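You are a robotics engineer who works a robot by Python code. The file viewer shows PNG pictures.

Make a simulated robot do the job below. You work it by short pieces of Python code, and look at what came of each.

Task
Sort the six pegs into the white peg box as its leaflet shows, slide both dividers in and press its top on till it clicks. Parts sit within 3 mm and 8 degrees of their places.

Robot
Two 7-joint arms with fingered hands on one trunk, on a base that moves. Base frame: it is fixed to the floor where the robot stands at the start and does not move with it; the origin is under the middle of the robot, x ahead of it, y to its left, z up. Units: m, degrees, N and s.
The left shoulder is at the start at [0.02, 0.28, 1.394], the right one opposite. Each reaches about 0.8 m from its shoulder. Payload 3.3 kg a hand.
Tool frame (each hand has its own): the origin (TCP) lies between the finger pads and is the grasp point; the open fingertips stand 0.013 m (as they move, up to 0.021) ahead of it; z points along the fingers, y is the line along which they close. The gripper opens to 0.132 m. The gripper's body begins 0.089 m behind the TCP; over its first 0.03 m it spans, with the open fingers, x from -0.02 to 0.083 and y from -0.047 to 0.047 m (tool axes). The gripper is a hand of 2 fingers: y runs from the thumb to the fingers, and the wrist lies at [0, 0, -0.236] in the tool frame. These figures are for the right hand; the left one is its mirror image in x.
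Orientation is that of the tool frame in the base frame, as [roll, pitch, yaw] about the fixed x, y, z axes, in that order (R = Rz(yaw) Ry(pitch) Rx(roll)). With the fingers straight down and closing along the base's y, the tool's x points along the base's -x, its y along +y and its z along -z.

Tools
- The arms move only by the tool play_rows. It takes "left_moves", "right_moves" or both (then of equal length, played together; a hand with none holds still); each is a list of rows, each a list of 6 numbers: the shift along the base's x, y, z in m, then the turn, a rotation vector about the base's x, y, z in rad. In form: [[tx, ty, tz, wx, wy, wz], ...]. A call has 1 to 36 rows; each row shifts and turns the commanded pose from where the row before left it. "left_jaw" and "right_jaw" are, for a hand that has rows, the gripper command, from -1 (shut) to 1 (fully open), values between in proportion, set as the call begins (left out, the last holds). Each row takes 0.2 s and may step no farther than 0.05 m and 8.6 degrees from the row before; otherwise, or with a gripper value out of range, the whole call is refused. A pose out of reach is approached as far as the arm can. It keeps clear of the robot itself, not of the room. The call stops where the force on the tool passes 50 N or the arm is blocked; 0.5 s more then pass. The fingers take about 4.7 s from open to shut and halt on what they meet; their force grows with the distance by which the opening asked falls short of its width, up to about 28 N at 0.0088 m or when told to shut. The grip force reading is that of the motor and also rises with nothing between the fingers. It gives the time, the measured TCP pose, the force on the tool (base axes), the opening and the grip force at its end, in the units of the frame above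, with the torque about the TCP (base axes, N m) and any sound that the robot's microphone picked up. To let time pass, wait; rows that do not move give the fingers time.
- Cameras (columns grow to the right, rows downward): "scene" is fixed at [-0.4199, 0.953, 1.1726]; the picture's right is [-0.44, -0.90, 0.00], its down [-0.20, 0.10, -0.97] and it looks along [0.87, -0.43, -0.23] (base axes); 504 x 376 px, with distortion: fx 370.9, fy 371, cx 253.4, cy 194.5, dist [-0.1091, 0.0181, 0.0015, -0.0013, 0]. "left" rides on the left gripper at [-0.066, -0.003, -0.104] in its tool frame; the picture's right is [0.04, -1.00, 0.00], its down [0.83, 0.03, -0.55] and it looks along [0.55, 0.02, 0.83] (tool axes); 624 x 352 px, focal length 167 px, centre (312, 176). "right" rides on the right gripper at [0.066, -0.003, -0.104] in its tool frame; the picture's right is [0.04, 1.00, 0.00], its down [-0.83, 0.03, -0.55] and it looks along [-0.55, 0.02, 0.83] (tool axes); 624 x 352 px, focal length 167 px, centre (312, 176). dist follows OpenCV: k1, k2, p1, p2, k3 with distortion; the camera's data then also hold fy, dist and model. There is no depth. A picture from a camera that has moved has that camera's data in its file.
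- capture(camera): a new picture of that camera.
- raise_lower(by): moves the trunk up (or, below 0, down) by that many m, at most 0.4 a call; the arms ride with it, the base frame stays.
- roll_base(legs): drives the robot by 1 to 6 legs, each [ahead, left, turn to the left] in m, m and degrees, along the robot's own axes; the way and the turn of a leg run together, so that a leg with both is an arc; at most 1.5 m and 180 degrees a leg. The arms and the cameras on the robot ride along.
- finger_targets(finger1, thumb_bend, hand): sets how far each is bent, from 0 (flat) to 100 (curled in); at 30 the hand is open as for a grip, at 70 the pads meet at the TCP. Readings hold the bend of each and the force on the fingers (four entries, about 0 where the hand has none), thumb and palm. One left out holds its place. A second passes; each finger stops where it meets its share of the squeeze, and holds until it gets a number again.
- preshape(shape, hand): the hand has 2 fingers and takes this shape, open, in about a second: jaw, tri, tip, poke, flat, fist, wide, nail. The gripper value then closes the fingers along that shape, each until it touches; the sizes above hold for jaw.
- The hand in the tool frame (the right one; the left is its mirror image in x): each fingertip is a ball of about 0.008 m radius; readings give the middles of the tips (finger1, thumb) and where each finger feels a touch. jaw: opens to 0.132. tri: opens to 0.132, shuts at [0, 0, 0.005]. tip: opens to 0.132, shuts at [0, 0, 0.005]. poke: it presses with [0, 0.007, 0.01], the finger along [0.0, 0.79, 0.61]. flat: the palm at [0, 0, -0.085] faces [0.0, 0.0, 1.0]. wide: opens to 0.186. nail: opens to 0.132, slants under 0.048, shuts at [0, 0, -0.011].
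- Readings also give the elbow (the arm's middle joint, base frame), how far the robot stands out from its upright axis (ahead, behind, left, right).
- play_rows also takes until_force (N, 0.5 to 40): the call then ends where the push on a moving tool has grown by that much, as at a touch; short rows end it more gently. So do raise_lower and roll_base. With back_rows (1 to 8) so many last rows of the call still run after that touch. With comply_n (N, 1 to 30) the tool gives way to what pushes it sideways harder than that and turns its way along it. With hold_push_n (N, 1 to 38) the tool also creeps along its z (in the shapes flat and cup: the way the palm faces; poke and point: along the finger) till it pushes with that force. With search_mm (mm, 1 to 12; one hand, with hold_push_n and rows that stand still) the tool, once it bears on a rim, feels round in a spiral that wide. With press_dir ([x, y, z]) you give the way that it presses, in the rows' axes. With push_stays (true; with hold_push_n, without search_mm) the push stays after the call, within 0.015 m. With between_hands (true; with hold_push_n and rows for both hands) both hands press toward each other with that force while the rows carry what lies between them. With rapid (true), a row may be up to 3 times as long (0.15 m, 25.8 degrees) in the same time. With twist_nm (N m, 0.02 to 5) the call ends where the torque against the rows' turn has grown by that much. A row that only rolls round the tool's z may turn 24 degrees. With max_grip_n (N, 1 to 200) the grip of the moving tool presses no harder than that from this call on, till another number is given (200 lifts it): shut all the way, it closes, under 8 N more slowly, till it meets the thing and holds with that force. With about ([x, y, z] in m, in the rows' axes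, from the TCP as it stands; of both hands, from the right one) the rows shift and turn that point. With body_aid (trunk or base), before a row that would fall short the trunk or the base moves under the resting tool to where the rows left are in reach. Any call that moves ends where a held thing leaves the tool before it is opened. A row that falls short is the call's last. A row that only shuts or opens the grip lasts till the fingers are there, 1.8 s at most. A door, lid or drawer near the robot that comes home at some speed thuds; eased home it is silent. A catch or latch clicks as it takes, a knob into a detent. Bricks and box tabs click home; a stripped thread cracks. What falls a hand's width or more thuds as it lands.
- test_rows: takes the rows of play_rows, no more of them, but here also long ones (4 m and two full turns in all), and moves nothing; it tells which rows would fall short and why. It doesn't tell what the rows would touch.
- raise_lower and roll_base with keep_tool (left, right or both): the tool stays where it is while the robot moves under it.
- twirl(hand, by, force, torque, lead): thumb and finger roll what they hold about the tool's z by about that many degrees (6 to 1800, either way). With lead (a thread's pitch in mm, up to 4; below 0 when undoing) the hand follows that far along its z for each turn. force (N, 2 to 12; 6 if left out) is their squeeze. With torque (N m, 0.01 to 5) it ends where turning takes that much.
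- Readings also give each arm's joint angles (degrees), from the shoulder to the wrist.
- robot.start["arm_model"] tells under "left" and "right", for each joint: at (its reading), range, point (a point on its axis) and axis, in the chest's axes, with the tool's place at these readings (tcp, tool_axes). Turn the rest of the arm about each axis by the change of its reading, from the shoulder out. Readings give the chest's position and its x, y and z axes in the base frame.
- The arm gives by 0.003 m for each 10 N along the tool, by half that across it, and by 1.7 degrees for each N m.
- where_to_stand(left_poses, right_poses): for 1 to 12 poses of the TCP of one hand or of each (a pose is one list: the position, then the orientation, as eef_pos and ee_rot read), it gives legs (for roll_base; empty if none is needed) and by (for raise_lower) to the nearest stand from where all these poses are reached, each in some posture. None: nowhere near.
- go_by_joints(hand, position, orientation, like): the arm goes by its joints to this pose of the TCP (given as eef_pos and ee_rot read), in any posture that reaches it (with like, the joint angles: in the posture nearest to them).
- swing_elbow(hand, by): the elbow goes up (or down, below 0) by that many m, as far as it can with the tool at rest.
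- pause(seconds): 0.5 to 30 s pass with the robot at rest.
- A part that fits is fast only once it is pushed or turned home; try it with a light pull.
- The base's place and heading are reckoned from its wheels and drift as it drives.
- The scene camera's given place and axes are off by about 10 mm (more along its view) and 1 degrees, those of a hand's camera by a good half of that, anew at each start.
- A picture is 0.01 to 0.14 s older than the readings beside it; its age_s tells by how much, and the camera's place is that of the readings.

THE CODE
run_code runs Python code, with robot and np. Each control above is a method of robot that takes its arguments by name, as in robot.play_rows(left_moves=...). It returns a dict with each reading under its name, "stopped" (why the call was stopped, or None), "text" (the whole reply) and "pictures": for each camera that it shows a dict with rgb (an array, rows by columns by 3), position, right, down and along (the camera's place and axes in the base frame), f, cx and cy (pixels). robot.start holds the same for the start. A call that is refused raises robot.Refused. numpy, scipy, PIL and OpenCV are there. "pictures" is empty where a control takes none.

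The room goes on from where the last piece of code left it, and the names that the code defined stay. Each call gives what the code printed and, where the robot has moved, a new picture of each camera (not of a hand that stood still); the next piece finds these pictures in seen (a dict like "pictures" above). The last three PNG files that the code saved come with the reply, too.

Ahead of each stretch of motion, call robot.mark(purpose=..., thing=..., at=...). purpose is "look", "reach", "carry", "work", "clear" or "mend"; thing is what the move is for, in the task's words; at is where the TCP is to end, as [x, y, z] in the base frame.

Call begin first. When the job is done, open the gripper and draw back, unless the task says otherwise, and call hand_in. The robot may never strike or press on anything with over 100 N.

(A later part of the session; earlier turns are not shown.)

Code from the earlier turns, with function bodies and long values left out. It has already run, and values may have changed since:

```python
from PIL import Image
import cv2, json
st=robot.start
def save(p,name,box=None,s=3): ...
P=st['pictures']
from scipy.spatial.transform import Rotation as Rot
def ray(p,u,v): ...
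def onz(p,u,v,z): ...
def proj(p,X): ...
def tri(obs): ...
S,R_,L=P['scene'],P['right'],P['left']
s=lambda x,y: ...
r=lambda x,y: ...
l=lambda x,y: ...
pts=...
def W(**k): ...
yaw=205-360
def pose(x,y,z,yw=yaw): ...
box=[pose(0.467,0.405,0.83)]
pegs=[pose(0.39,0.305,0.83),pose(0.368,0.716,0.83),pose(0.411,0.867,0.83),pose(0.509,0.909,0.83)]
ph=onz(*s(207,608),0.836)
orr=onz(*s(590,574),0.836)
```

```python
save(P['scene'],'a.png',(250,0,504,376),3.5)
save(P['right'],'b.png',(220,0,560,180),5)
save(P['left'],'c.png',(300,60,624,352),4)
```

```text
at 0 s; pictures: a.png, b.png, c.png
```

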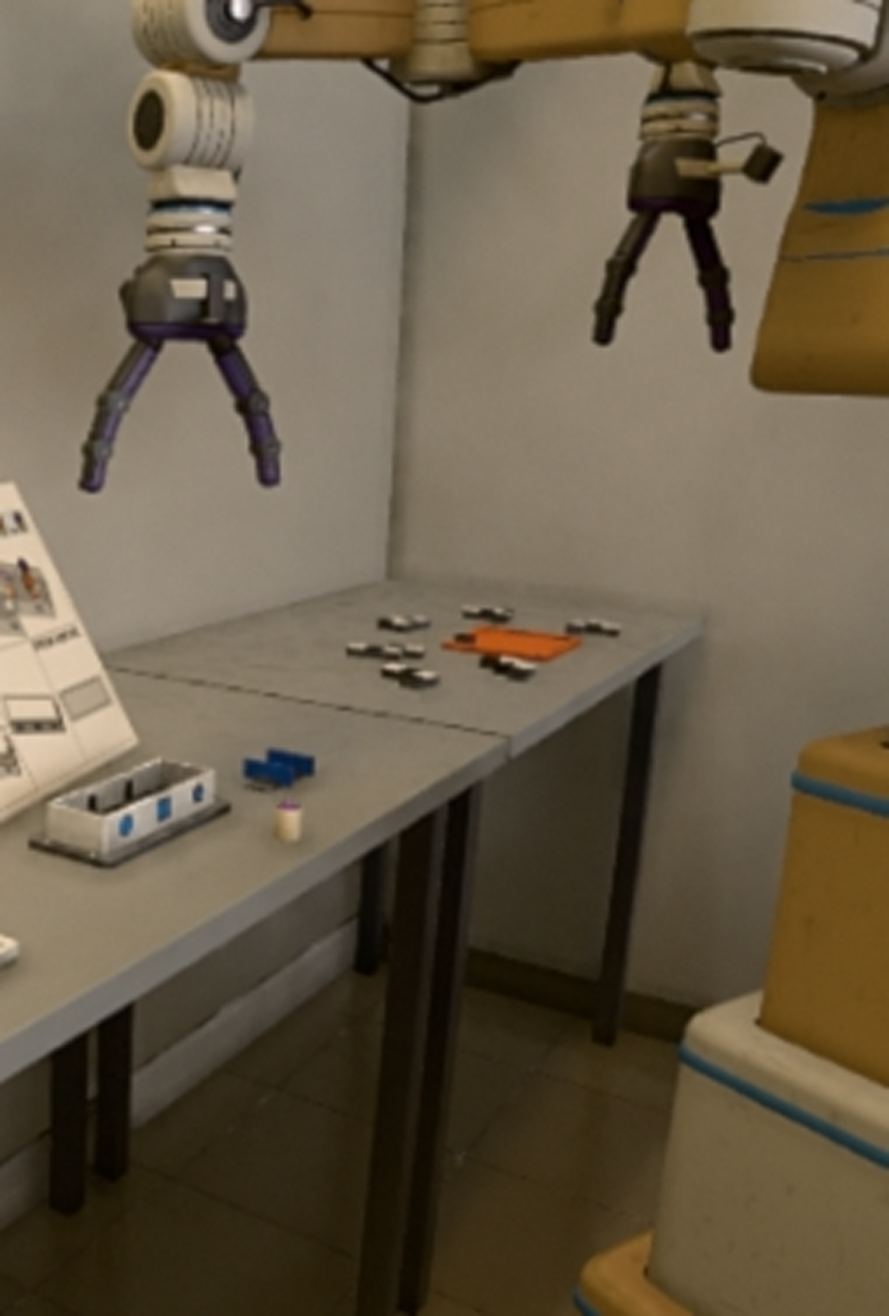

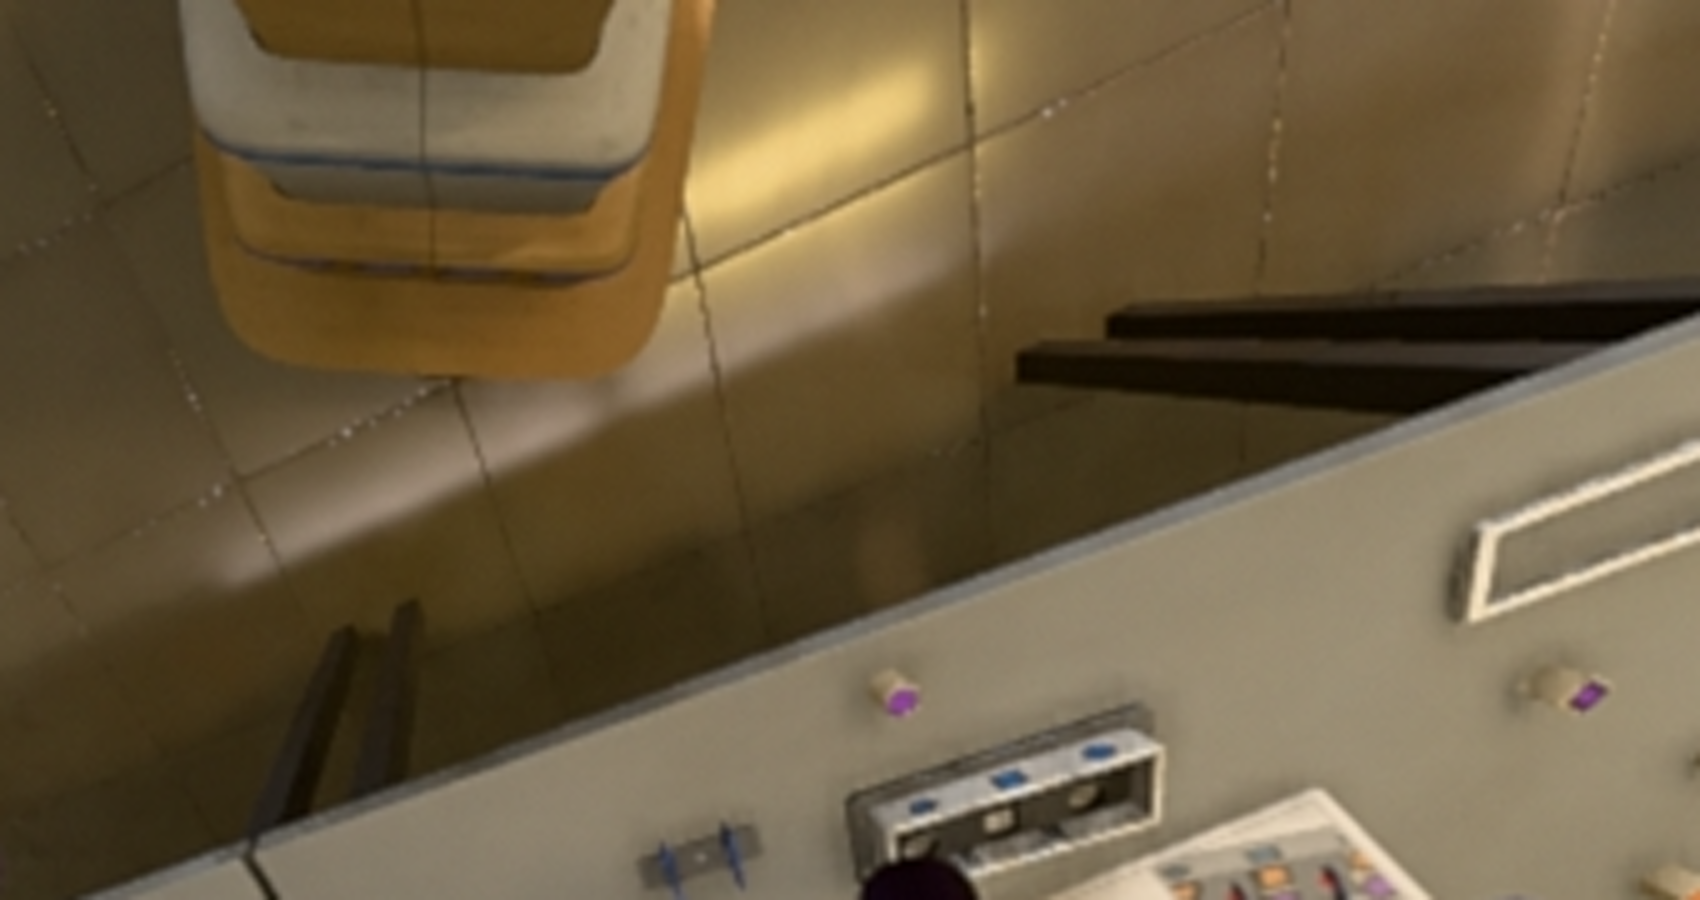

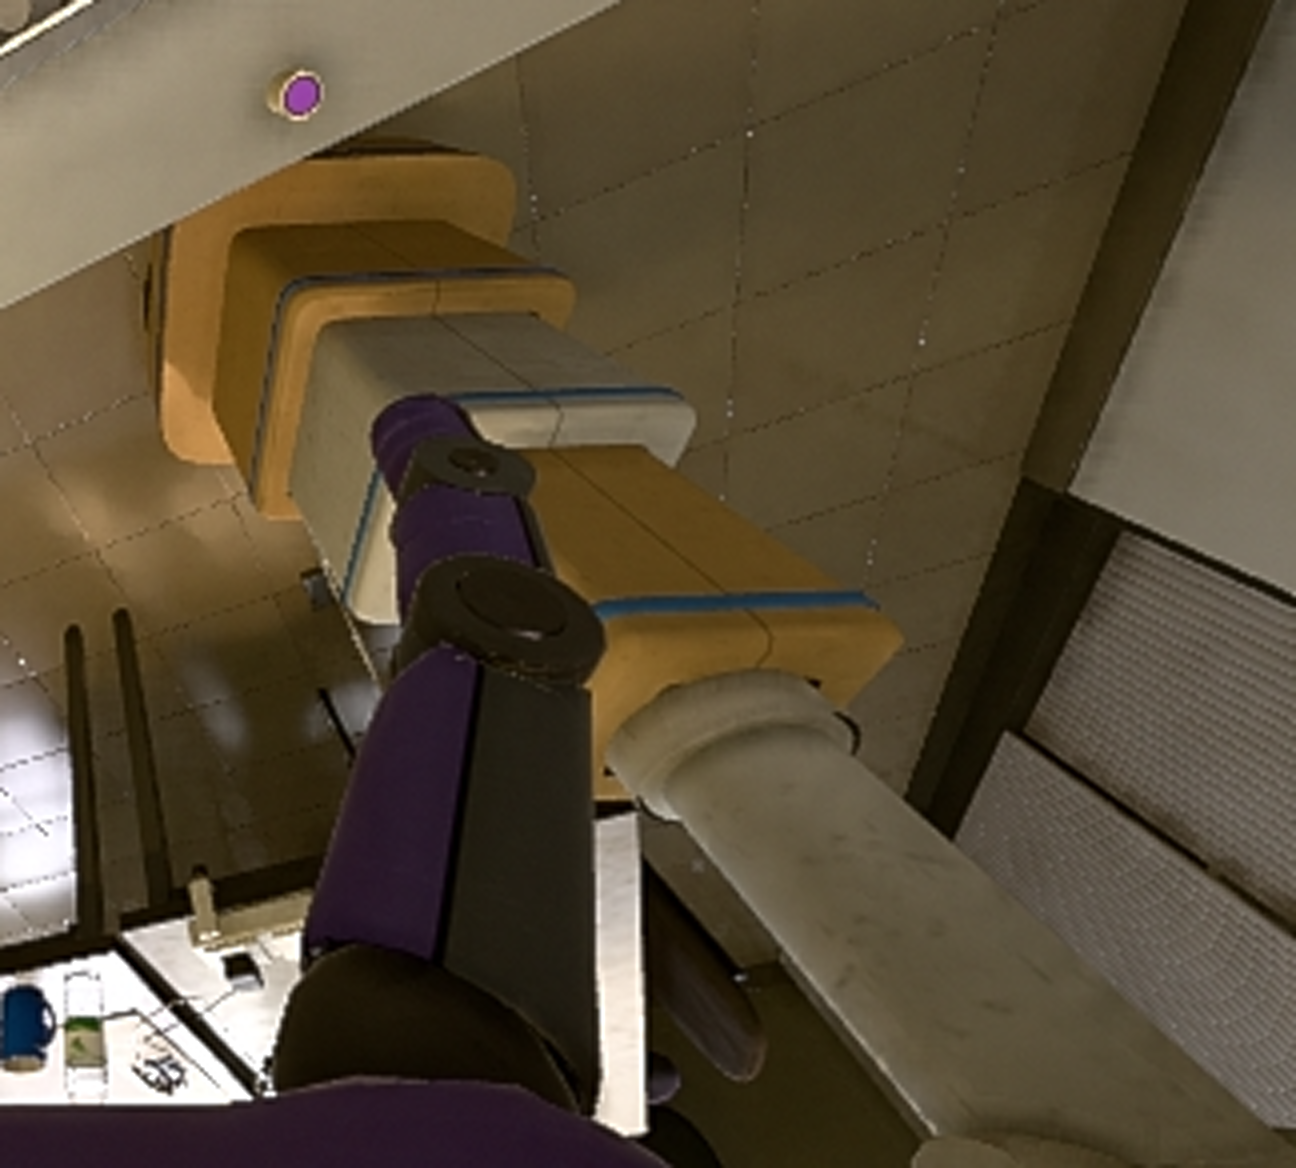

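```python
TH=np.radians(23.6); A_=np.array([np.cos(TH),np.sin(TH),0]);B_=np.array([-np.sin(TH),np.cos(TH),0])
def ab(X): return np.array([X@A_,X@B_,X[2]]).round(3)
def xyz(a,b,z): return a*A_+b*B_+np.array([0,0,z])
s2=lambda x,y:(S,250+x/3.5-.5,y/3.5-.5)
r2=lambda x,y:(R_,220+x/5-.5,y/5-.5)
l2=lambda x,y:(L,300+x/4-.5,60+y/4-.5)
print('grey front mid',tri([r2(425,168),l2(552,394)]))
print('low front mid',tri([r2(433,272),l2(437,275)]))
print('base front mid',tri([r2(440,375),l2(375,145)]))
for n,q in dict(leg1=r2(1018,383),leg1b=r2(1018,352),leg1c=r2(1035,340),leg2=r2(1108,318),leg3=r2(420,600)).items(): print(n,ab(onz(*q,0)))
o,d=ray(*s2(752,385))
for y in (0.1,0.15,0.2): print('chest bottom',o+d*(y-o[1])/d[1])
o,d=ray(*s2(795,778))
for y in (0.1,0.12): print('orange top',o+d*(y-o[1])/d[1])
AM=st['arm_model']
def fk(hand,q,chest_p=np.zeros(3),chest_R=np.eye(3)):
    m=AM[hand];R=np.eye(3);t=np.zeros(3);pts=[]
    for i in range(7):
        p=np.array(m['point'][i]);a=np.array(m['axis'][i]);a=a/np.linalg.norm(a)
        pts.append(R@p+t)
        Ri=Rot.from_rotvec(a*np.radians(q[i]-m['at'][i])).as_matrix()
        t=t+R@(p-Ri@p);R=R@Ri
    tcp=R@np.array(m['tcp'])+t;Rt=R@np.array(m['tool_axes']).T
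    return chest_R@tcp+chest_p,chest_R@Rt,[chest_R@p+chest_p for p in pts]
from scipy.optimize import least_squares
def ik(hand,pos,Rt,cp,cR,q0,w=0.002):
    rg=np.array(AM[hand]['range'])
    q0=np.clip(q0,rg[:,0]+.6,rg[:,1]-.6)
    def f(q):
        p,R,_=fk(hand,q,cp,cR)
        return np.r_[(p-pos)*100,Rot.from_matrix(R@Rt.T).as_rotvec()*20,(q-q0)*w]
    s_=least_squares(f,q0,bounds=(rg[:,0]+.5,rg[:,1]-.5),max_nfev=60)
    e=f(s_.x);return s_.x,np.linalg.norm(e[:3])/100,np.degrees(np.linalg.norm(e[3:6])/20)
def Rz(d): return Rot.from_euler('z',d,degrees=True).as_matrix()
def RPY(r): return Rot.from_euler('xyz',r,degrees=True).as_matrix()
def eul(R): return Rot.from_matrix(R).as_euler('xyz',degrees=True)
print(fk('left',st['left_joint angles'],np.array(st['chest position']),np.array(st['chest axes']).T)[0])
T={'p hex':(0.929,0.643),'o round':(0.82,0.475),'o sq':(0.83,0.629),'o hex':(0.723,0.63),'p sq':(0.623,0.509),'p round':(0.479,0.123),'box':(0.59,0.184),'div':(0.553,-0.03),'lid':(0.522,0.524)}
for (a,b,h,z) in [(0.2,0.22,23.6,1.15),(0.22,0.25,23.6,1.2),(0.14,0.3,23.6,1.15)]:
    print('stand',a,b,h,z)
    for k,(ta,tb) in T.items():
        out=[]
        for tilt in (0,20,35):
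            Rt=Rz(23.6)@RPY([0,-tilt,0])@RPY([180,0,180])
            q,e,er=ik('left',xyz(ta,tb,0.83),Rt,xyz(a,b,z),Rz(h),np.array(st['left_joint angles']))
            out.append((round(e,3),round(er,1),q.round(0).astype(int).tolist()))
        print(k,out)
```

```text
grey front mid (array([0.13342721, 0.00139903, 0.67992938]), [array([ 1.3, -2.9]), array([ 1.6, -1.8])])
low front mid (array([0.16991883, 0.00122729, 0.45170813]), [array([ 1.3, -2.6]), array([ 1.7, -2.1])])
base front mid (array([ 0.26200173, -0.00139148,  0.20249418]), [array([ 0.1, -0.2]), array([ 0.1, -0.2])])
leg1 [0.539 0.612 0.   ]
leg1b [0.501 0.613 0.   ]
leg1c [0.495 0.634 0.   ]
leg2 [0.503 0.723 0.   ]
leg3 [ 0.511 -0.256  0.   ]
chest bottom [0.14838265 0.1        1.1792434 ]
chest bottom [0.11507182 0.15       1.17885399]
chest bottom [0.081761   0.2        1.17846457]
orange top [0.08111713 0.1        0.91291393]
orange top [0.06936995 0.12       0.9190027 ]
[0.34931408 0.44038395 1.10837338]
stand 0.2 0.22 23.6 1.15
p hex [(np.float64(0.081), np.float64(26.5), [88, 9, 146, 16, 33, 38, -62]), (np.float64(0.052), np.float64(12.7), [72, 12, 9, 12, 0, -52, 75]), (np.float64(0.031), np.float64(6.2), [70, 12, 17, 12, 0, -42, 70])]
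o round [(np.float64(0.027), np.float64(11.2), [92, -4, 146, 21, 49, 47, -41]), (np.float64(0.0), np.float64(0.0), [95, -10, 139, 37, 42, 28, -46]), (np.float64(0.0), np.float64(0.0), [101, -22, 139, 69, 29, -3, -55])]
o sq [(np.float64(0.036), np.float64(14.1), [91, 10, 146, 21, 45, 45, -58]), (np.float64(0.006), np.float64(2.3), [89, 13, 146, 19, 44, 35, -59]), (np.float64(0.0), np.float64(0.0), [93, -2, 123, 51, 45, -7, -56])]
o hex [(np.float64(0.001), np.float64(0.6), [95, 13, 146, 29, 58, 51, -55]), (np.float64(0.0), np.float64(0.0), [96, -10, 111, 73, 64, -6, -64]), (np.float64(0.0), np.float64(0.0), [94, -15, 112, 91, 60, -30, -74])]
p sq [(np.float64(0.0), np.float64(0.0), [113, -22, 138, 92, 51, 20, -67]), (np.float64(0.004), np.float64(1.8), [120, -22, 146, 115, 39, -11, -83]), (np.float64(0.005), np.float64(2.4), [115, -22, 146, 126, 42, -39, -91])]
p round [(np.float64(0.101), np.float64(28.5), [75, -22, 146, 3, 83, 35, 13]), (np.float64(0.115), np.float64(40.2), [78, -22, 146, 3, 83, 36, 10]), (np.float64(0.187), np.float64(49.6), [93, -22, 146, 104, 83, -28, -107])]
box [(np.float64(0.039), np.float64(13.2), [83, -22, 146, 3, 83, 46, 15]), (np.float64(0.06), np.float64(25.2), [84, -22, 146, 3, 79, 47, 10]), (np.float64(0.122), np.float64(42.9), [97, -22, 146, 106, 83, -40, -111])]
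div [(np.float64(0.146), np.float64(40.4), [76, -22, 146, 3, 75, 19, 6]), (np.float64(0.152), np.float64(47.1), [75, -22, 146, 3, 69, 18, -6]), (np.float64(0.155), np.float64(54.1), [74, -22, 146, 3, 63, 16, -17])]
lid [(np.float64(0.0), np.float64(0.1), [123, -22, 146, 122, 40, 8, -87]), (np.float64(0.0), np.float64(0.0), [121, -22, 146, 139, 44, -28, -99]), (np.float64(0.014), np.float64(2.0), [112, -13, 146, 143, 56, -52, -119])]
stand 0.22 0.25 23.6 1.2
p hex [(np.float64(0.075), np.float64(23.9), [83, 7, 146, 16, 32, 36, -59]), (np.float64(0.045), np.float64(10.6), [68, 9, 8, 12, 0, -50, 77]), (np.float64(0.024), np.float64(4.4), [65, 9, 16, 12, 0, -39, 71])]
o round [(np.float64(0.024), np.float64(9.4), [86, -6, 146, 19, 46, 45, -39]), (np.float64(0.0), np.float64(0.0), [90, -17, 132, 42, 42, 18, -40]), (np.float64(0.005), np.float64(1.7), [97, -22, 146, 69, 22, -5, -57])]
o sq [(np.float64(0.03), np.float64(11.6), [86, 8, 146, 20, 44, 43, -55]), (np.float64(0.0), np.float64(0.0), [86, 8, 146, 26, 40, 29, -60]), (np.float64(0.0), np.float64(0.0), [88, -8, 123, 59, 40, -14, -55])]
o hex [(np.float64(0.0), np.float64(0.0), [93, 3, 138, 44, 55, 36, -57]), (np.float64(0.0), np.float64(0.0), [91, -16, 113, 80, 59, -13, -64]), (np.float64(0.0), np.float64(0.0), [89, -20, 117, 95, 52, -37, -70])]
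p sq [(np.float64(0.004), np.float64(1.6), [109, -22, 146, 94, 42, 16, -68]), (np.float64(0.013), np.float64(5.9), [110, -22, 146, 114, 42, -19, -83]), (np.float64(0.013), np.float64(6.2), [104, -22, 146, 124, 47, -49, -95])]
p round [(np.float64(0.098), np.float64(33.4), [70, -22, 146, 3, 83, 33, 12]), (np.float64(0.116), np.float64(44.9), [70, -22, 146, 3, 78, 34, 3]), (np.float64(0.13), np.float64(60.7), [11, -22, 146, 19, 83, -101, -171])]
box [(np.float64(0.051), np.float64(17.9), [76, -22, 146, 3, 77, 43, 9]), (np.float64(0.07), np.float64(29.3), [76, -22, 146, 3, 70, 44, 1]), (np.float64(0.125), np.float64(47.3), [81, -22, 146, 92, 83, -49, -114])]
div [(np.float64(0.163), np.float64(44.2), [67, -22, 146, 3, 69, 16, -2]), (np.float64(0.165), np.float64(51.1), [65, -22, 146, 3, 62, 13, -16]), (np.float64(0.164), np.float64(58.0), [62, -22, 146, 3, 54, 7, -31])]
lid [(np.float64(0.009), np.float64(4.1), [113, -22, 146, 121, 44, -2, -86]), (np.float64(0.007), np.float64(3.5), [108, -22, 146, 138, 50, -40, -103]), (np.float64(0.0), np.float64(0.2), [94, -20, 146, 143, 73, -70, -128])]
stand 0.14 0.3 23.6 1.15
p hex [(np.float64(0.108), np.float64(31.9), [86, 2, 146, 14, 28, 34, -57]), (np.float64(0.083), np.float64(18.0), [72, 5, 4, 12, 0, -46, 84]), (np.float64(0.065), np.float64(10.9), [70, 5, 7, 12, 0, -36, 81])]
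o round [(np.float64(0.054), np.float64(19.9), [89, -10, 146, 16, 39, 43, -38]), (np.float64(0.023), np.float64(7.3), [86, -11, 146, 14, 30, 38, -43]), (np.float64(0.0), np.float64(0.0), [88, -16, 142, 25, 23, 25, -44])]
o sq [(np.float64(0.056), np.float64(20.3), [89, 2, 146, 18, 39, 42, -52]), (np.float64(0.026), np.float64(8.2), [87, 4, 146, 15, 34, 34, -54]), (np.float64(0.001), np.float64(0.4), [84, 5, 146, 14, 30, 25, -56])]
o hex [(np.float64(0.016), np.float64(6.6), [93, 4, 146, 24, 53, 48, -47]), (np.float64(0.0), np.float64(0.0), [97, -12, 121, 55, 55, 7, -49]), (np.float64(0.0), np.float64(0.0), [96, -22, 120, 80, 45, -19, -56])]
p sq [(np.float64(0.0), np.float64(0.0), [108, -22, 144, 67, 51, 33, -48]), (np.float64(0.02), np.float64(8.9), [114, -22, 146, 89, 44, 5, -66]), (np.float64(0.027), np.float64(12.2), [113, -22, 146, 107, 46, -26, -82])]
p round [(np.float64(0.108), np.float64(33.0), [78, -22, 146, 3, 81, 27, 11]), (np.float64(0.121), np.float64(41.3), [79, -22, 146, 3, 75, 28, 2]), (np.float64(0.13), np.float64(49.5), [78, -22, 146, 3, 70, 26, -7])]
box [(np.float64(0.066), np.float64(21.1), [83, -22, 146, 3, 72, 37, 6]), (np.float64(0.073), np.float64(26.3), [82, -22, 146, 3, 65, 37, -3]), (np.float64(0.083), np.float64(34.1), [82, -22, 146, 3, 59, 35, -11])]
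div [(np.float64(0.195), np.float64(46.6), [75, -22, 146, 3, 67, 12, 0]), (np.float64(0.194), np.float64(50.7), [73, -22, 146, 3, 60, 10, -14]), (np.float64(0.192), np.float64(55.9), [70, -22, 146, 3, 54, 5, -27])]
lid [(np.float64(0.017), np.float64(7.4), [117, -22, 146, 97, 51, 21, -68]), (np.float64(0.025), np.float64(10.8), [120, -22, 146, 124, 51, -18, -92]), (np.float64(0.02), np.float64(9.4), [111, -22, 146, 138, 63, -52, -113])]
at 0 s; pictures: none, as the robot has not moved
```

```python
def bfk(hand,Q):
    m=AM[hand];N=len(Q);R=np.tile(np.eye(3),(N,1,1));t=np.zeros((N,3));pts=[];axs=[]
    for i in range(7):
        p=np.array(m['point'][i]);a=np.array(m['axis'][i]);a=a/np.linalg.norm(a)
        pts.append(R@p+t);axs.append(R@a)
        th=np.radians(Q[:,i]-m['at'][i]);K=np.array([[0,-a[2],a[1]],[a[2],0,-a[0]],[-a[1],a[0],0]])
        Ri=np.eye(3)+np.sin(th)[:,None,None]*K+(1-np.cos(th))[:,None,None]*(K@K)
        t=t+np.einsum('nij,nj->ni',R,p-Ri@p);R=R@Ri
    return R@np.array(m['tcp'])+t,R@np.array(m['tool_axes']).T,np.stack(pts,1),np.stack(axs,1)
def bik(hand,Pt,Zt,q0,marg=5,it=60):
    rg=np.array(AM[hand]['range']);lo=rg[:,0]+marg;hi=rg[:,1]-marg;lo[3]=max(lo[3],20)
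    Q=np.tile(np.clip(q0,lo,hi),(len(Pt),1)).astype(float)
    for k in range(it):
        p,R,pts,axs=bfk(hand,Q)
        e=np.concatenate([Pt-p,0.25*np.cross(R[:,:,2],Zt)],1)
        J=np.concatenate([np.cross(axs,p[:,None]-pts),0.25*axs],2).transpose(0,2,1)
        for rep in range(2):
            dq=np.einsum('nji,nj->ni',J,np.linalg.solve(J@J.transpose(0,2,1)+2e-4*np.eye(6),e[...,None])[...,0])
            blk=((Q<=lo+1e-6)&(dq<0))|((Q>=hi-1e-6)&(dq>0));J=J*(~blk)[:,None,:]
        dq=np.degrees(dq);dq/=np.maximum(1,np.abs(dq).max(1,keepdims=True)/10)
        Q=np.clip(Q+dq,lo,hi);Q[:,6]=0
    return Q,np.linalg.norm(e,axis=1)
xs=np.arange(-0.1,0.62,0.025);ys=np.arange(-0.05,0.9,0.025)
G=np.array([[x,y,0] for y in ys for x in xs])
maps={}
for cz in (1.12,1.2,1.29):
    G[:,2]=0.83-cz
    Q,e=bik('left',G,np.array([0,0,-1.]),np.array([90,0,100,90,70,10,0.]))
    maps[cz]=(e<0.001).reshape(len(ys),len(xs))
for j in range(len(ys))[::-1]:
    print('%5.2f'%ys[j],' | '.join(''.join('#' if v else '.' for v in maps[c][j]) for c in maps))
```

```text
0.88 ............................. | ............................. | .............................
 0.85 ............................. | ............................. | .............................
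 0.82 ......###.................... | ............................. | .............................
 0.80 .....#######................. | .#######..................... | .............................
 0.78 ...###########............... | ###########.................. | #............................
 0.75 .##############.............. | #############................ | #............................
 0.72 #################............ | ###############.............. | ###########..................
 0.70 ##################........... | #################............ | ..############...............
 0.68 ###################.......... | ##################........... | .###############.............
 0.65 ####################......... | ###################.......... | .################............
 0.62 #####################........ | ####################......... | .#################...........
 0.60 ######################....... | #####################........ | .###################.........
 0.57 ######################....... | ######################....... | .###################.........
 0.55 #######################...... | ######################....... | .####################........
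 0.53 #######################...... | #######################...... | ..####################.......
 0.50 #........###############..... | ########################..... | ..####################.......
 0.48 ...........#############..... | ##......################..... | #..####################......
 0.45 ............#############.... | ..........##############..... | #...###################......
 0.43 .............############.... | ...........##############.... | .....###################.....
 0.40 ..............###########.... | ............#############.... | ......##################.....
 0.38 ..............###########.... | .............############.... | .......#################.....
 0.35 ..............############... | .............############.... | ........################.....
 0.33 ....................######... | ...................#######... | .........##.......#######....
 0.30 ......................####... | .....................#####... | ....................#####....
 0.28 .......................###... | .......................###... | ......................###....
 0.25 ........................##... | ........................##... | .......................##....
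 0.23 ........................##... | ........................##... | .......................##....
 0.20 ............................. | ............................. | ........................#....
 0.17 ............................. | ........................#.... | .......................#.....
 0.15 ............................. | ........................#.... | .............................
 0.12 ........................#.... | ........................#.... | .............................
 0.10 ............................. | ............................. | .............................
 0.07 ............................. | ............................. | .............................
 0.05 ............................. | ............................. | .............................
 0.03 ............................. | ............................. | .............................
 0.00 ............................. | ............................. | .............................
-0.03 ............................. | ............................. | .............................
-0.05 ............................. | ............................. | .............................
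at 0 s; pictures: none, as the robot has not moved
```

```python
ys=np.arange(-0.2,0.9,0.025)
G=np.array([[x,y,0] for y in ys for x in xs])
for seed in ([40,50,-50,80,-40,50,0.],[40,20,0,70,0,90,0.],[40,20,0,70,0,-90,0.]):
    maps={}
    for cz in (1.12,1.2,1.29):
        G[:,2]=0.83-cz
        Q,e=bik('left',G,np.array([0,0,-1.]),np.array(seed))
        maps[cz]=(e<0.001).reshape(len(ys),len(xs))
        i=np.argmin(np.linalg.norm(G[:,:2]-[0.35,0.2],axis=1));print(Q[i].round(0),e[i].round(3))
    for j in range(len(ys))[::-2]:
        print('%5.2f'%ys[j],' | '.join(''.join('#' if v else '.' for v in maps[c][j]) for c in maps))
```

```text
[ 102.   27. -103.  110.  -79.    7.    0.] 0.0
[  86.   27. -100.  103.  -79.   -6.    0.] 0.0
[ 66.  25. -90.  88. -79. -21.   0.] 0.0
 0.87 ............................. | ............................. | .............................
 0.82 .########.................... | ............................. | .............................
 0.77 ############................. | ############................. | ###########..................
 0.72 #############.#.............. | ################............. | ###############..............
 0.67 ##############.###........... | ##################........... | ##################...........
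 0.62 ###############.####......... | ####################......... | ####################.........
 0.57 ###############.######....... | ######################....... | #####################........
 0.52 ###############.#######...... | #######################...... | ######################.......
 0.47 ...........####.########..... | ##......################..... | #######################......
 0.42 .............############.... | ...........##############.... | ########################.....
 0.37 ..............###########.... | .............############.... | ###....#################.....
 0.32 ...............###########... | .............#############... | #........################....
 0.27 ...............###########... | .............#############... | #........################....
 0.22 ...............###########... | .............############.... | .........################....
 0.17 ..............###########.... | ............#############.... | .###..##################.....
 0.12 .............############.... | ...........##############.... | ####...#################.....
 0.07 ..........##############..... | .........##############...... | ####....##############.......
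 0.02 ..........############....... | ..........############....... | .........############........
-0.03 .............######.......... | .............#####........... | ###.........#####............
-0.08 ............................. | ............................. | ####.........................
-0.13 ............................. | ............................. | .............................
-0.18 ............................. | ............................. | .............................
[  80.   -5. -142.   20.   79.  110.    0.] 0.193
[ 110.   14. -140.  108.  -42.    7.    0.] 0.0
[  94.   12. -141.   95.  -39.   -0.    0.] 0.0
 0.87 ............................. | ............................. | .............................
 0.82 .......#..................... | ............................. | .............................
 0.77 ...##..#.#####............... | ###########.................. | #########.#..................
 0.72 ####........#####............ | ##..##.#######............... | #########....##..............
 0.67 ####......#########.......... | ##...###########............. | ###########...####...........
 0.62 ####...#.#.....###........... | ...#################......... | ############..######.........
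 0.57 ###...........###............ | ....##############........... | #############.######.........
 0.52 #.#..........###............. | ...#############.....#....... | #####################........
 0.47 ...........###............... | ........####................. | ######################.......
 0.42 ............................. | ......................##..... | #########....##########......
 0.37 ............................. | .......................#..... | ###....###...##########......
 0.32 ............................. | .....................###..... | #.............#########......
 0.27 .......................#.#... | ..................#######.... | #.........#..############....
 0.22 .....................###.#... | .................########.... | ..........#.############.....
 0.17 ..................#######.... | ............#..##########.... | .........###############.....
 0.12 ................#########.... | ............#.###########.... | .........###############.....
 0.07 ............############..... | ...........#############..... | ........###############......
 0.02 ..............#######........ | ..........##########.#....... | .........#########..#........
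-0.03 ..............#####.......... | .............#####........... | ............#####............
-0.08 ............................. | ............................. | .............................
-0.13 ............................. | ............................. | .............................
-0.18 ............................. | ............................. | .............................
[   3.   -4.   -9.  125.   -7. -110.    0.] 0.11
[   6.   -4.  -10.  112.   -6. -110.    0.] 0.058
[  10.   -1.  -16.   98.    6. -108.    0.] 0.0
 0.87 ............................. | ............................. | .............................
 0.82 ##########................... | ............................. | .............................
 0.77 ##.......######.............. | ##############............... | ###########..................
 0.72 ..............#####.......... | ...........#######........... | ###############..............
 0.67 ..................###........ | ...............#####......... | ##################...........
 0.62 ....................###...... | ..................####....... | ####################.........
 0.57 .....................###..... | ....................###...... | ######################.......
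 0.52 .......................##.... | .....................####.... | ...........############......
 0.47 ........................##... | ......................###.... | ###########..###########.....
 0.42 ........................###.. | .......................###... | ..###########..##########....
 0.37 .........................##.. | ........................###.. | .......#######..#########....
 0.32 .........................##.. | ........................###.. | .........######.##########...
 0.27 .........................##.. | ........................###.. | .........######.##########...
 0.22 .........................##.. | ........................###.. | #........######.##########...
 0.17 .........................##.. | ........................###.. | ####..########..#########....
 0.12 .........................##.. | .......................###... | #############..##########....
 0.07 .........................#... | ......................###.... | ##########...###########.....
 0.02 ............................. | ............................. | ..........############.......
-0.03 ............................. | ............................. | #################............
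-0.08 ............................. | ............................. | #############................
-0.13 ............................. | ............................. | .............................
-0.18 ............................. | ............................. | .............................
at 0 s; pictures: none, as the robot has not moved
```

```python
def TR(yaw,tilt=0): return Rz(yaw)@RPY([0,-tilt,0])@RPY([180,0,0])   # camera on the near side
cp=xyz(0.215,0.265,1.27);cR=Rz(-12.4)
seed=np.array([70,25,-90,90,-70,-20,0.])
T['pass']=(0.62,0.39)
for k,(ta,tb) in T.items():
    for tilt in (0,15):
        q,e,er=ik('left',xyz(ta,tb,0.83 if k!='pass' else 0.89),TR(23.6,tilt),cp,cR,seed)
        print(k,tilt,round(e,3),round(er,1),q.round(0))
q0=np.array(st['left_joint angles']);c0=np.array(st['chest position'])
for pos in ([0.33,0.10,1.12],[0.36,0.15,1.10]):
    q1,e,er=ik('left',np.array(pos),TR(36),c0,np.eye(3),seed);print(q1.round(),e,er)
    for t in np.linspace(0,1,9):
        p,R,pts=fk('left',q0+(q1-q0)*t,c0);print(p.round(3),ab(p),R[:,2].round(2),pts[3].round(2))
print(robot.test_rows(right_moves=[[0.04,-0.36,0,0,0,0]])['text'])
```

```text
p hex 0 0.017 6.1 [  63.   48. -146.    7.  -20.   58.   52.]
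p hex 15 0.0 0.0 [  67.   56. -117.   22.  -39.   30.   25.]
o round 0 0.0 0.0 [ 64.  58. -80.  60. -73.  -6.  36.]
o round 15 0.0 0.0 [ 59.  69. -83.  88. -57. -21.  49.]
o sq 0 0.0 0.0 [ 61.  68. -86.  43. -67.   9.  12.]
o sq 15 0.0 0.0 [ 58.  84. -94.  79. -42.  -4.  31.]
o hex 0 0.0 0.0 [ 62.  90. -98.  91. -53.  -1.  37.]
o hex 15 0.0 0.0 [  62.   99. -109.  107.  -32.  -17.   37.]
p sq 0 0.0 0.0 [ 59.  83. -97. 123. -59. -22.  70.]
p sq 15 0.0 0.0 [  54.   85. -103.  133.  -45.  -48.   69.]
p round 0 0.0 0.0 [ 68.  -3. -94.  82. -83. -21. 120.]
p round 15 0.0 0.0 [  75.  -15. -111.   84.  -83.  -23.  139.]
box 0 0.0 0.0 [ 67.  17. -88.  86. -83. -21. 103.]
box 15 0.0 0.0 [  73.   10. -104.   94.  -83.  -30.  124.]
div 0 0.014 5.2 [ 52. -22. -27.  29. -40. -75.  19.]
div 15 0.011 4.0 [ 44. -22. -45.  42. -23. -82.  16.]
lid 0 0.0 0.0 [  52.   87. -107.  140.  -49.  -40.   74.]
lid 15 0.002 0.3 [-15.  83. -75. 143.  30. -65.   8.]
pass 0 0.0 0.0 [ 73.  61. -90. 129. -83. -15. 103.]
pass 15 0.0 0.0 [  86.   49. -115.  141.  -83.  -35.  130.]
[100.   9. -96. 105. -83.   9. 132.] 1.683368145154529e-05 0.006793491633694527
[0.351 0.441 1.111] [0.498 0.264 1.111] [ 0.01  0.   -1.  ] [0.31 0.24 1.43]
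[0.326 0.659 1.289] [0.562 0.474 1.289] [ 0.01  0.69 -0.72] [0.31 0.26 1.45]
[0.244 0.718 1.573] [0.511 0.56  1.573] [-0.16  0.98 -0.06] [0.3  0.26 1.46]
[0.15  0.57  1.829] [0.366 0.462 1.829] [-0.39  0.71  0.59] [0.3  0.27 1.47]
[0.1   0.279 1.93 ] [0.203 0.216 1.93 ] [-0.52  0.02  0.86] [0.3  0.27 1.47]
[ 0.122 -0.014  1.828] [ 0.106 -0.062  1.828] [-0.45 -0.68  0.58] [0.3  0.27 1.47]
[ 0.202 -0.167  1.574] [ 0.118 -0.234  1.574] [-0.25 -0.97 -0.07] [0.3  0.28 1.46]
[ 0.287 -0.115  1.294] [ 0.217 -0.22   1.294] [-0.06 -0.68 -0.73] [0.31 0.29 1.45]
[0.33 0.1  1.12] [ 0.342 -0.04   1.12 ] [-0. -0. -1.] [0.31 0.3  1.44]
[ 97.  18. -97. 102. -83.   6. 120.] 1.561842462043133e-05 0.006206048430415612
[0.351 0.441 1.111] [0.498 0.264 1.111] [ 0.01  0.   -1.  ] [0.31 0.24 1.43]
[0.322 0.665 1.289] [0.561 0.481 1.289] [ 0.    0.69 -0.72] [0.31 0.26 1.45]
[0.238 0.727 1.573] [0.509 0.571 1.573] [-0.18  0.98 -0.05] [0.31 0.28 1.45]
[0.156 0.578 1.832] [0.374 0.467 1.832] [-0.38  0.69  0.62] [0.3  0.29 1.46]
[0.132 0.284 1.935] [0.235 0.208 1.935] [-0.45 -0.02  0.89] [0.3  0.29 1.46]
[ 0.186 -0.005  1.831] [ 0.169 -0.079  1.831] [-0.31 -0.72  0.62] [0.3  0.3  1.46]
[ 0.282 -0.146  1.569] [ 0.2   -0.247  1.569] [-0.08 -1.   -0.05] [0.31 0.31 1.45]
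[ 0.356 -0.077  1.281] [ 0.295 -0.213  1.281] [ 0.06 -0.69 -0.72] [0.31 0.32 1.44]
[0.36 0.15 1.1 ] [ 0.39  -0.007  1.1  ] [-0. -0. -1.] [0.3  0.34 1.43]
every row is in reach
right fingertips at the last pose, as now bent (base frame): [[0.321, -0.261, 1.213], [0.321, -0.409, 1.213]]
at 0 s; pictures: scene
```

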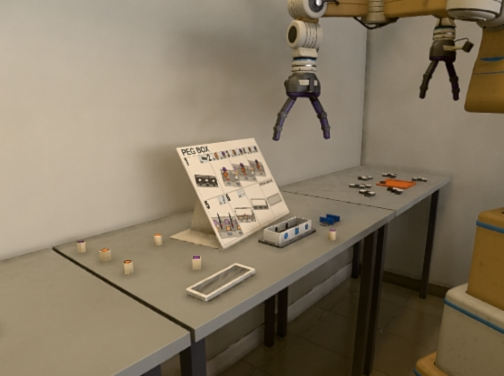

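```python
def dR(R0,R1): return Rot.from_matrix(R1@R0.T).as_rotvec()
def test(hand,wps,rd):
    p=np.array(rd[hand+'_eef_pos']);R=RPY(rd[hand+'_ee_rot']);rows=[]
    for p1,R1 in wps:
        rows.append(np.r_[np.array(p1)-p,dR(R,R1)].tolist());p=np.array(p1);R=R1
    r=robot.test_rows(**{hand+'_moves':rows});return r
r=test('left',[([0.33,0.10,1.12],TR(36))],st);print(r.keys());print(r['text'])
print(test('left',[([0.45,0.3,1.0],TR(-75)),([0.33,0.10,1.12],TR(36))],st)['text'])
print(test('left',[([0.45,0.3,1.0],TR(108)),([0.33,0.10,1.12],TR(36))],st)['text'])
print(test('left',[([0.54,0.3,1.05],TR(-90)),([0.53,0.1,1.05],TR(-10)),([0.33,0.10,1.12],TR(36))],st)['text'])
print(test('left',[([0.42,0.35,0.95],TR(-90)),([0.42,0.1,0.95],TR(-10)),([0.33,0.10,1.12],TR(36))],st)['text'])
```

```text
dict_keys(['stopped', 'text', 'left hand would fall short', 'left fingertips at the last pose, as now bent (base frame)', 'pictures'])
left hand would fall short: row 1 (row 1: the arm would meet the robot's body; short by 0.236 m and 99.0 degrees; another posture of the arm reaches the last pose; with body_aid the robot looks for a place from which the rows are in reach)
left fingertips at the last pose, as now bent (base frame): [[0.371, 0.038, 1.117], [0.284, 0.159, 1.118]]
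left hand would fall short: row 2 (row 2: the arm would meet the robot's body; short by 0.24 m and 101.0 degrees; another posture of the arm reaches the last pose; with body_aid the robot looks for a place from which the rows are in reach)
left fingertips at the last pose, as now bent (base frame): [[0.371, 0.038, 1.117], [0.284, 0.159, 1.118]]
left hand would fall short: row 2 (row 2: the arm would meet the robot's body; short by 0.25 m and 69.0 degrees; another posture of the arm reaches the last pose; with body_aid the robot looks for a place from which the rows are in reach)
left fingertips at the last pose, as now bent (base frame): [[0.371, 0.038, 1.117], [0.284, 0.159, 1.118]]
left hand would fall short: row 2, 3 (row 2: joint 3 at its end (1 is at the shoulder); short by 0.082 m and 32.0 degrees; another posture of the arm reaches the last pose; with body_aid the robot looks for a place from which the rows are in reach)
left fingertips at the last pose, as now bent (base frame): [[0.371, 0.038, 1.117], [0.284, 0.159, 1.118]]
left hand would fall short: row 2, 3 (row 2: the arm would meet the robot's body; short by 0.183 m and 59.0 degrees; another posture of the arm reaches the last pose; with body_aid the robot looks for a place from which the rows are in reach)
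left fingertips at the last pose, as now bent (base frame): [[0.371, 0.038, 1.117], [0.284, 0.159, 1.118]]
at 0 s; pictures: scene
```

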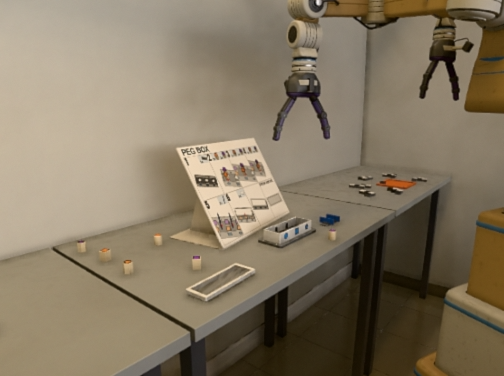

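```python
from scipy.interpolate import PchipInterpolator
from scipy.spatial.transform import Slerp
RD=st; PICS=[]
def note(r,tag=''):
    global RD
    RD=r
    if r.get('pictures') and 'left' in r['pictures']:
        PICS.append(dict(tag=tag,pic=r['pictures']['left'],pos=np.array(r['left_eef_pos']),rot=np.array(r['left_ee_rot']),tips=r.get('left_fingertips'),scene=r['pictures'].get('scene')))
    return r
def brief(r=None,h='left'):
    r=r or RD
    print('t',r['t'],'stopped',r['stopped'],'| pos',r[h+'_eef_pos'],'rot',r[h+'_ee_rot'],'F',r[h+'_ft_force'],'w',r[h+'_grip_width'],'gf',r[h+'_grip_force'],'q',r[h+'_joint angles'],'chest z',r['chest position'][2])
    for k in r:
        if k not in st and k!='pictures': print('   ',k,':',r[k])
def cur(h='left'): return np.array(RD[h+'_eef_pos']),RPY(RD[h+'_ee_rot'])
def path(wps,h='left',step=0.04,astep=7.5,nmin=2,start=None):
    p,R=start or cur(h)
    Ps=np.array([p]+[np.array(w[0],float) for w in wps]);Rs=[R]
    for w in wps: Rs.append(w[1] if w[1] is not None else Rs[-1])
    seg=[max(np.linalg.norm(Ps[i+1]-Ps[i])/step,np.degrees(np.linalg.norm(dR(Rs[i],Rs[i+1])))/astep,1e-3) for i in range(len(wps))]
    u=np.r_[0,np.cumsum(seg)];f=PchipInterpolator(u,Ps);sl=Slerp(u,Rot.from_matrix(Rs))
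    n=max(nmin,int(np.ceil(u[-1]))+1)
    while True:
        w=np.ones(n)
        if n>=3: w[0]=w[-1]=0.5
        uu=np.clip(np.r_[0,np.cumsum(w)]/w.sum()*u[-1],0,u[-1])
        PP=f(uu);RR=sl(uu).as_matrix()
        rows=np.array([np.r_[PP[i+1]-PP[i],dR(RR[i],RR[i+1])] for i in range(n)])
        if np.linalg.norm(rows[:,:3],axis=1).max()<0.0495 and np.linalg.norm(rows[:,3:],axis=1).max()<0.148: break
        n+=1
    return rows.tolist()
def jawv(w): return float(np.clip(2*w/0.132-1,-1,1))
def move(wps,h='left',w=None,tag='',step=0.04,astep=7.5,nmin=2,still=0,check=False,**k):
    rows=path(wps,h,step,astep,nmin)+[[0]*6]*still
    if check:
        t=robot.test_rows(**{h+'_moves':rows})['text']
        if 'every row is in reach' not in t: print(t);raise RuntimeError('out of reach')
    a={h+'_moves':rows}
    if w is not None: a[h+'_jaw']=jawv(w)
    r=note(robot.play_rows(**a,**k),tag);brief(r,h);return r
def snap(tag=''):
    r=robot.capture(camera='left')
    PICS.append(dict(tag=tag,pic=r['pictures']['left'],pos=np.array(r.get('left_eef_pos',RD['left_eef_pos'])),rot=np.array(r.get('left_ee_rot',RD['left_ee_rot'])),tips=RD.get('left_fingertips')))
    return PICS[-1]
note(st,'start')
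robot.mark(purpose='clear',thing='right hand out of the work space',at=[0.30,-0.33,1.216])
r=move([([0.30,-0.33,1.216],None)],'right',step=0.045,check=True)
R1=r['pictures'].get('right');print(r['pictures'].keys())
robot.mark(purpose='reach',thing='purple round peg',at=[0.34,0.11,1.11])
try:
    r=note(robot.go_by_joints(hand='left',position=[0.34,0.11,1.11],orientation=[180,0,36],like=[100,12,-100,104,-78,9,130]));brief()
except robot.Refused as e: print('refused',e)
```

```text
t 2.3 stopped None | pos [0.299, -0.3314, 1.2155] rot [179.8, -0.2, -179.9] F [0.5, 0.4, 0.7] w 0.1319 gf 0.1 q [142.8, 50.1, -126.0, 129.0, -75.7, 28.9, 72.1] chest z 1.3923
    right joints allow a turn about the tool's z of : [100.0, -240.0]
dict_keys([])
refused it found no way there; nothing moved
at 2 s; pictures: scene, right
```

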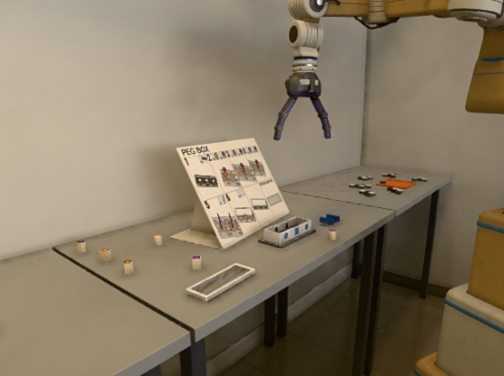

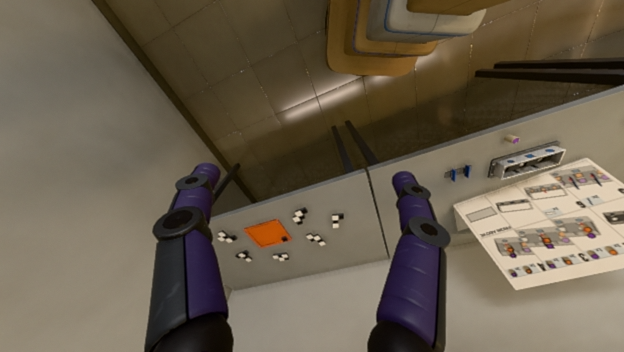

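```python
R1=seen['right']
save(np.rot90(R1['rgb'][120:300,430:624],2),'a.png',None,8)
def stage(qa,qb,show=False):
    pa=fk('left',qa,c0)[0];pb=fk('left',qb,c0)[0];dev=0;sink=0;tl=0
    for t in np.linspace(0,1,9):
        p,R,pts=fk('left',qa+(qb-qa)*t,c0)
        d=pb-pa;s_=np.clip((p-pa)@d/(d@d),0,1);dev=max(dev,np.linalg.norm(p-pa-s_*d));sink=max(sink,min(pa[2],pb[2])-p[2]);tl=max(tl,np.degrees(np.arccos(-R[2,2])))
        if show: print(p.round(3),ab(p),R[:,2].round(2))
    return np.round([dev,sink,tl],3)
qf,e,er=ik('left',np.array([0.36,0.12,1.09]),TR(36),c0,np.eye(3),seed);print(qf.round())
for pos in ([0.48,0.28,1.02],[0.52,0.28,1.05],[0.54,0.28,1.05],[0.52,0.22,1.05]):
  for j3 in (0,-30,-60):
    qm,e,er=ik('left',np.array(pos),TR(50),c0,np.eye(3),np.array([45,0,j3,60,j3,-90,20.]))
    print(pos,qm.round(),round(e,3),stage(q0,qm),stage(qm,qf))
```

```text
[ 95.  12. -97.  98. -83.   4. 122.]
code11:8: RuntimeWarning: invalid value encountered in arccos
  d=pb-pa;s_=np.clip((p-pa)@d/(d@d),0,1);dev=max(dev,np.linalg.norm(p-pa-s_*d));sink=max(sink,min(pa[2],pb[2])-p[2]);tl=max(tl,np.degrees(np.arccos(-R[2,2])))
[0.48, 0.28, 1.02] [  39.   -3.   11.   73.  -25. -113.  -23.] 0.0 [ 0.371  0.    74.115] [ 0.336  0.    63.024]
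[0.48, 0.28, 1.02] [  54.   -1.   29.   42.  -83. -114.   26.] 0.007 [ 0.452  0.    84.765] [ 0.29   0.    45.553]
[0.48, 0.28, 1.02] [  54.   -1.   29.   42.  -83. -114.   26.] 0.007 [ 0.452  0.    84.765] [ 0.29   0.    45.552]
[0.52, 0.28, 1.05] [  50.   -1.   10.   58.  -26. -110.  -21.] 0.0 [ 0.406  0.    75.821] [ 0.353  0.    62.146]
[0.52, 0.28, 1.05] [  52.   -2.   14.   55.  -38. -110.  -12.] 0.0 [ 0.417  0.    78.108] [ 0.343  0.    59.33 ]
[0.52, 0.28, 1.05] [ 72.   9.  -8.  15. -78. -80.  32.] 0.0 [ 0.582  0.    99.958] [ 0.227  0.    34.693]
[0.54, 0.28, 1.05] [  56.    0.    8.   47.  -26. -104.  -19.] 0.0 [ 0.424  0.    76.518] [ 0.35   0.    60.344]
[0.54, 0.28, 1.05] [  58.    2.   10.   41.  -40. -102.   -8.] 0.0 [ 0.446  0.    80.099] [ 0.33   0.    55.916]
[0.54, 0.28, 1.05] [ 69.   6.   2.  20. -59. -89.  13.] 0.0 [ 0.521  0.    89.658] [ 0.277  0.    44.729]
[0.52, 0.22, 1.05] [  50.   -6.    5.   57.  -24. -109.  -15.] 0.0 [ 0.415  0.    76.188] [ 0.344  0.    61.481]
[0.52, 0.22, 1.05] [  52.   -7.    9.   54.  -35. -109.   -6.] 0.0 [ 0.427  0.    78.439] [ 0.334  0.    58.693]
[0.52, 0.22, 1.05] [  55.   -6.   13.   48.  -49. -108.    5.] 0.0 [ 0.445  0.    81.432] [ 0.317  0.    54.631]
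at 2 s; pictures: a.png
```

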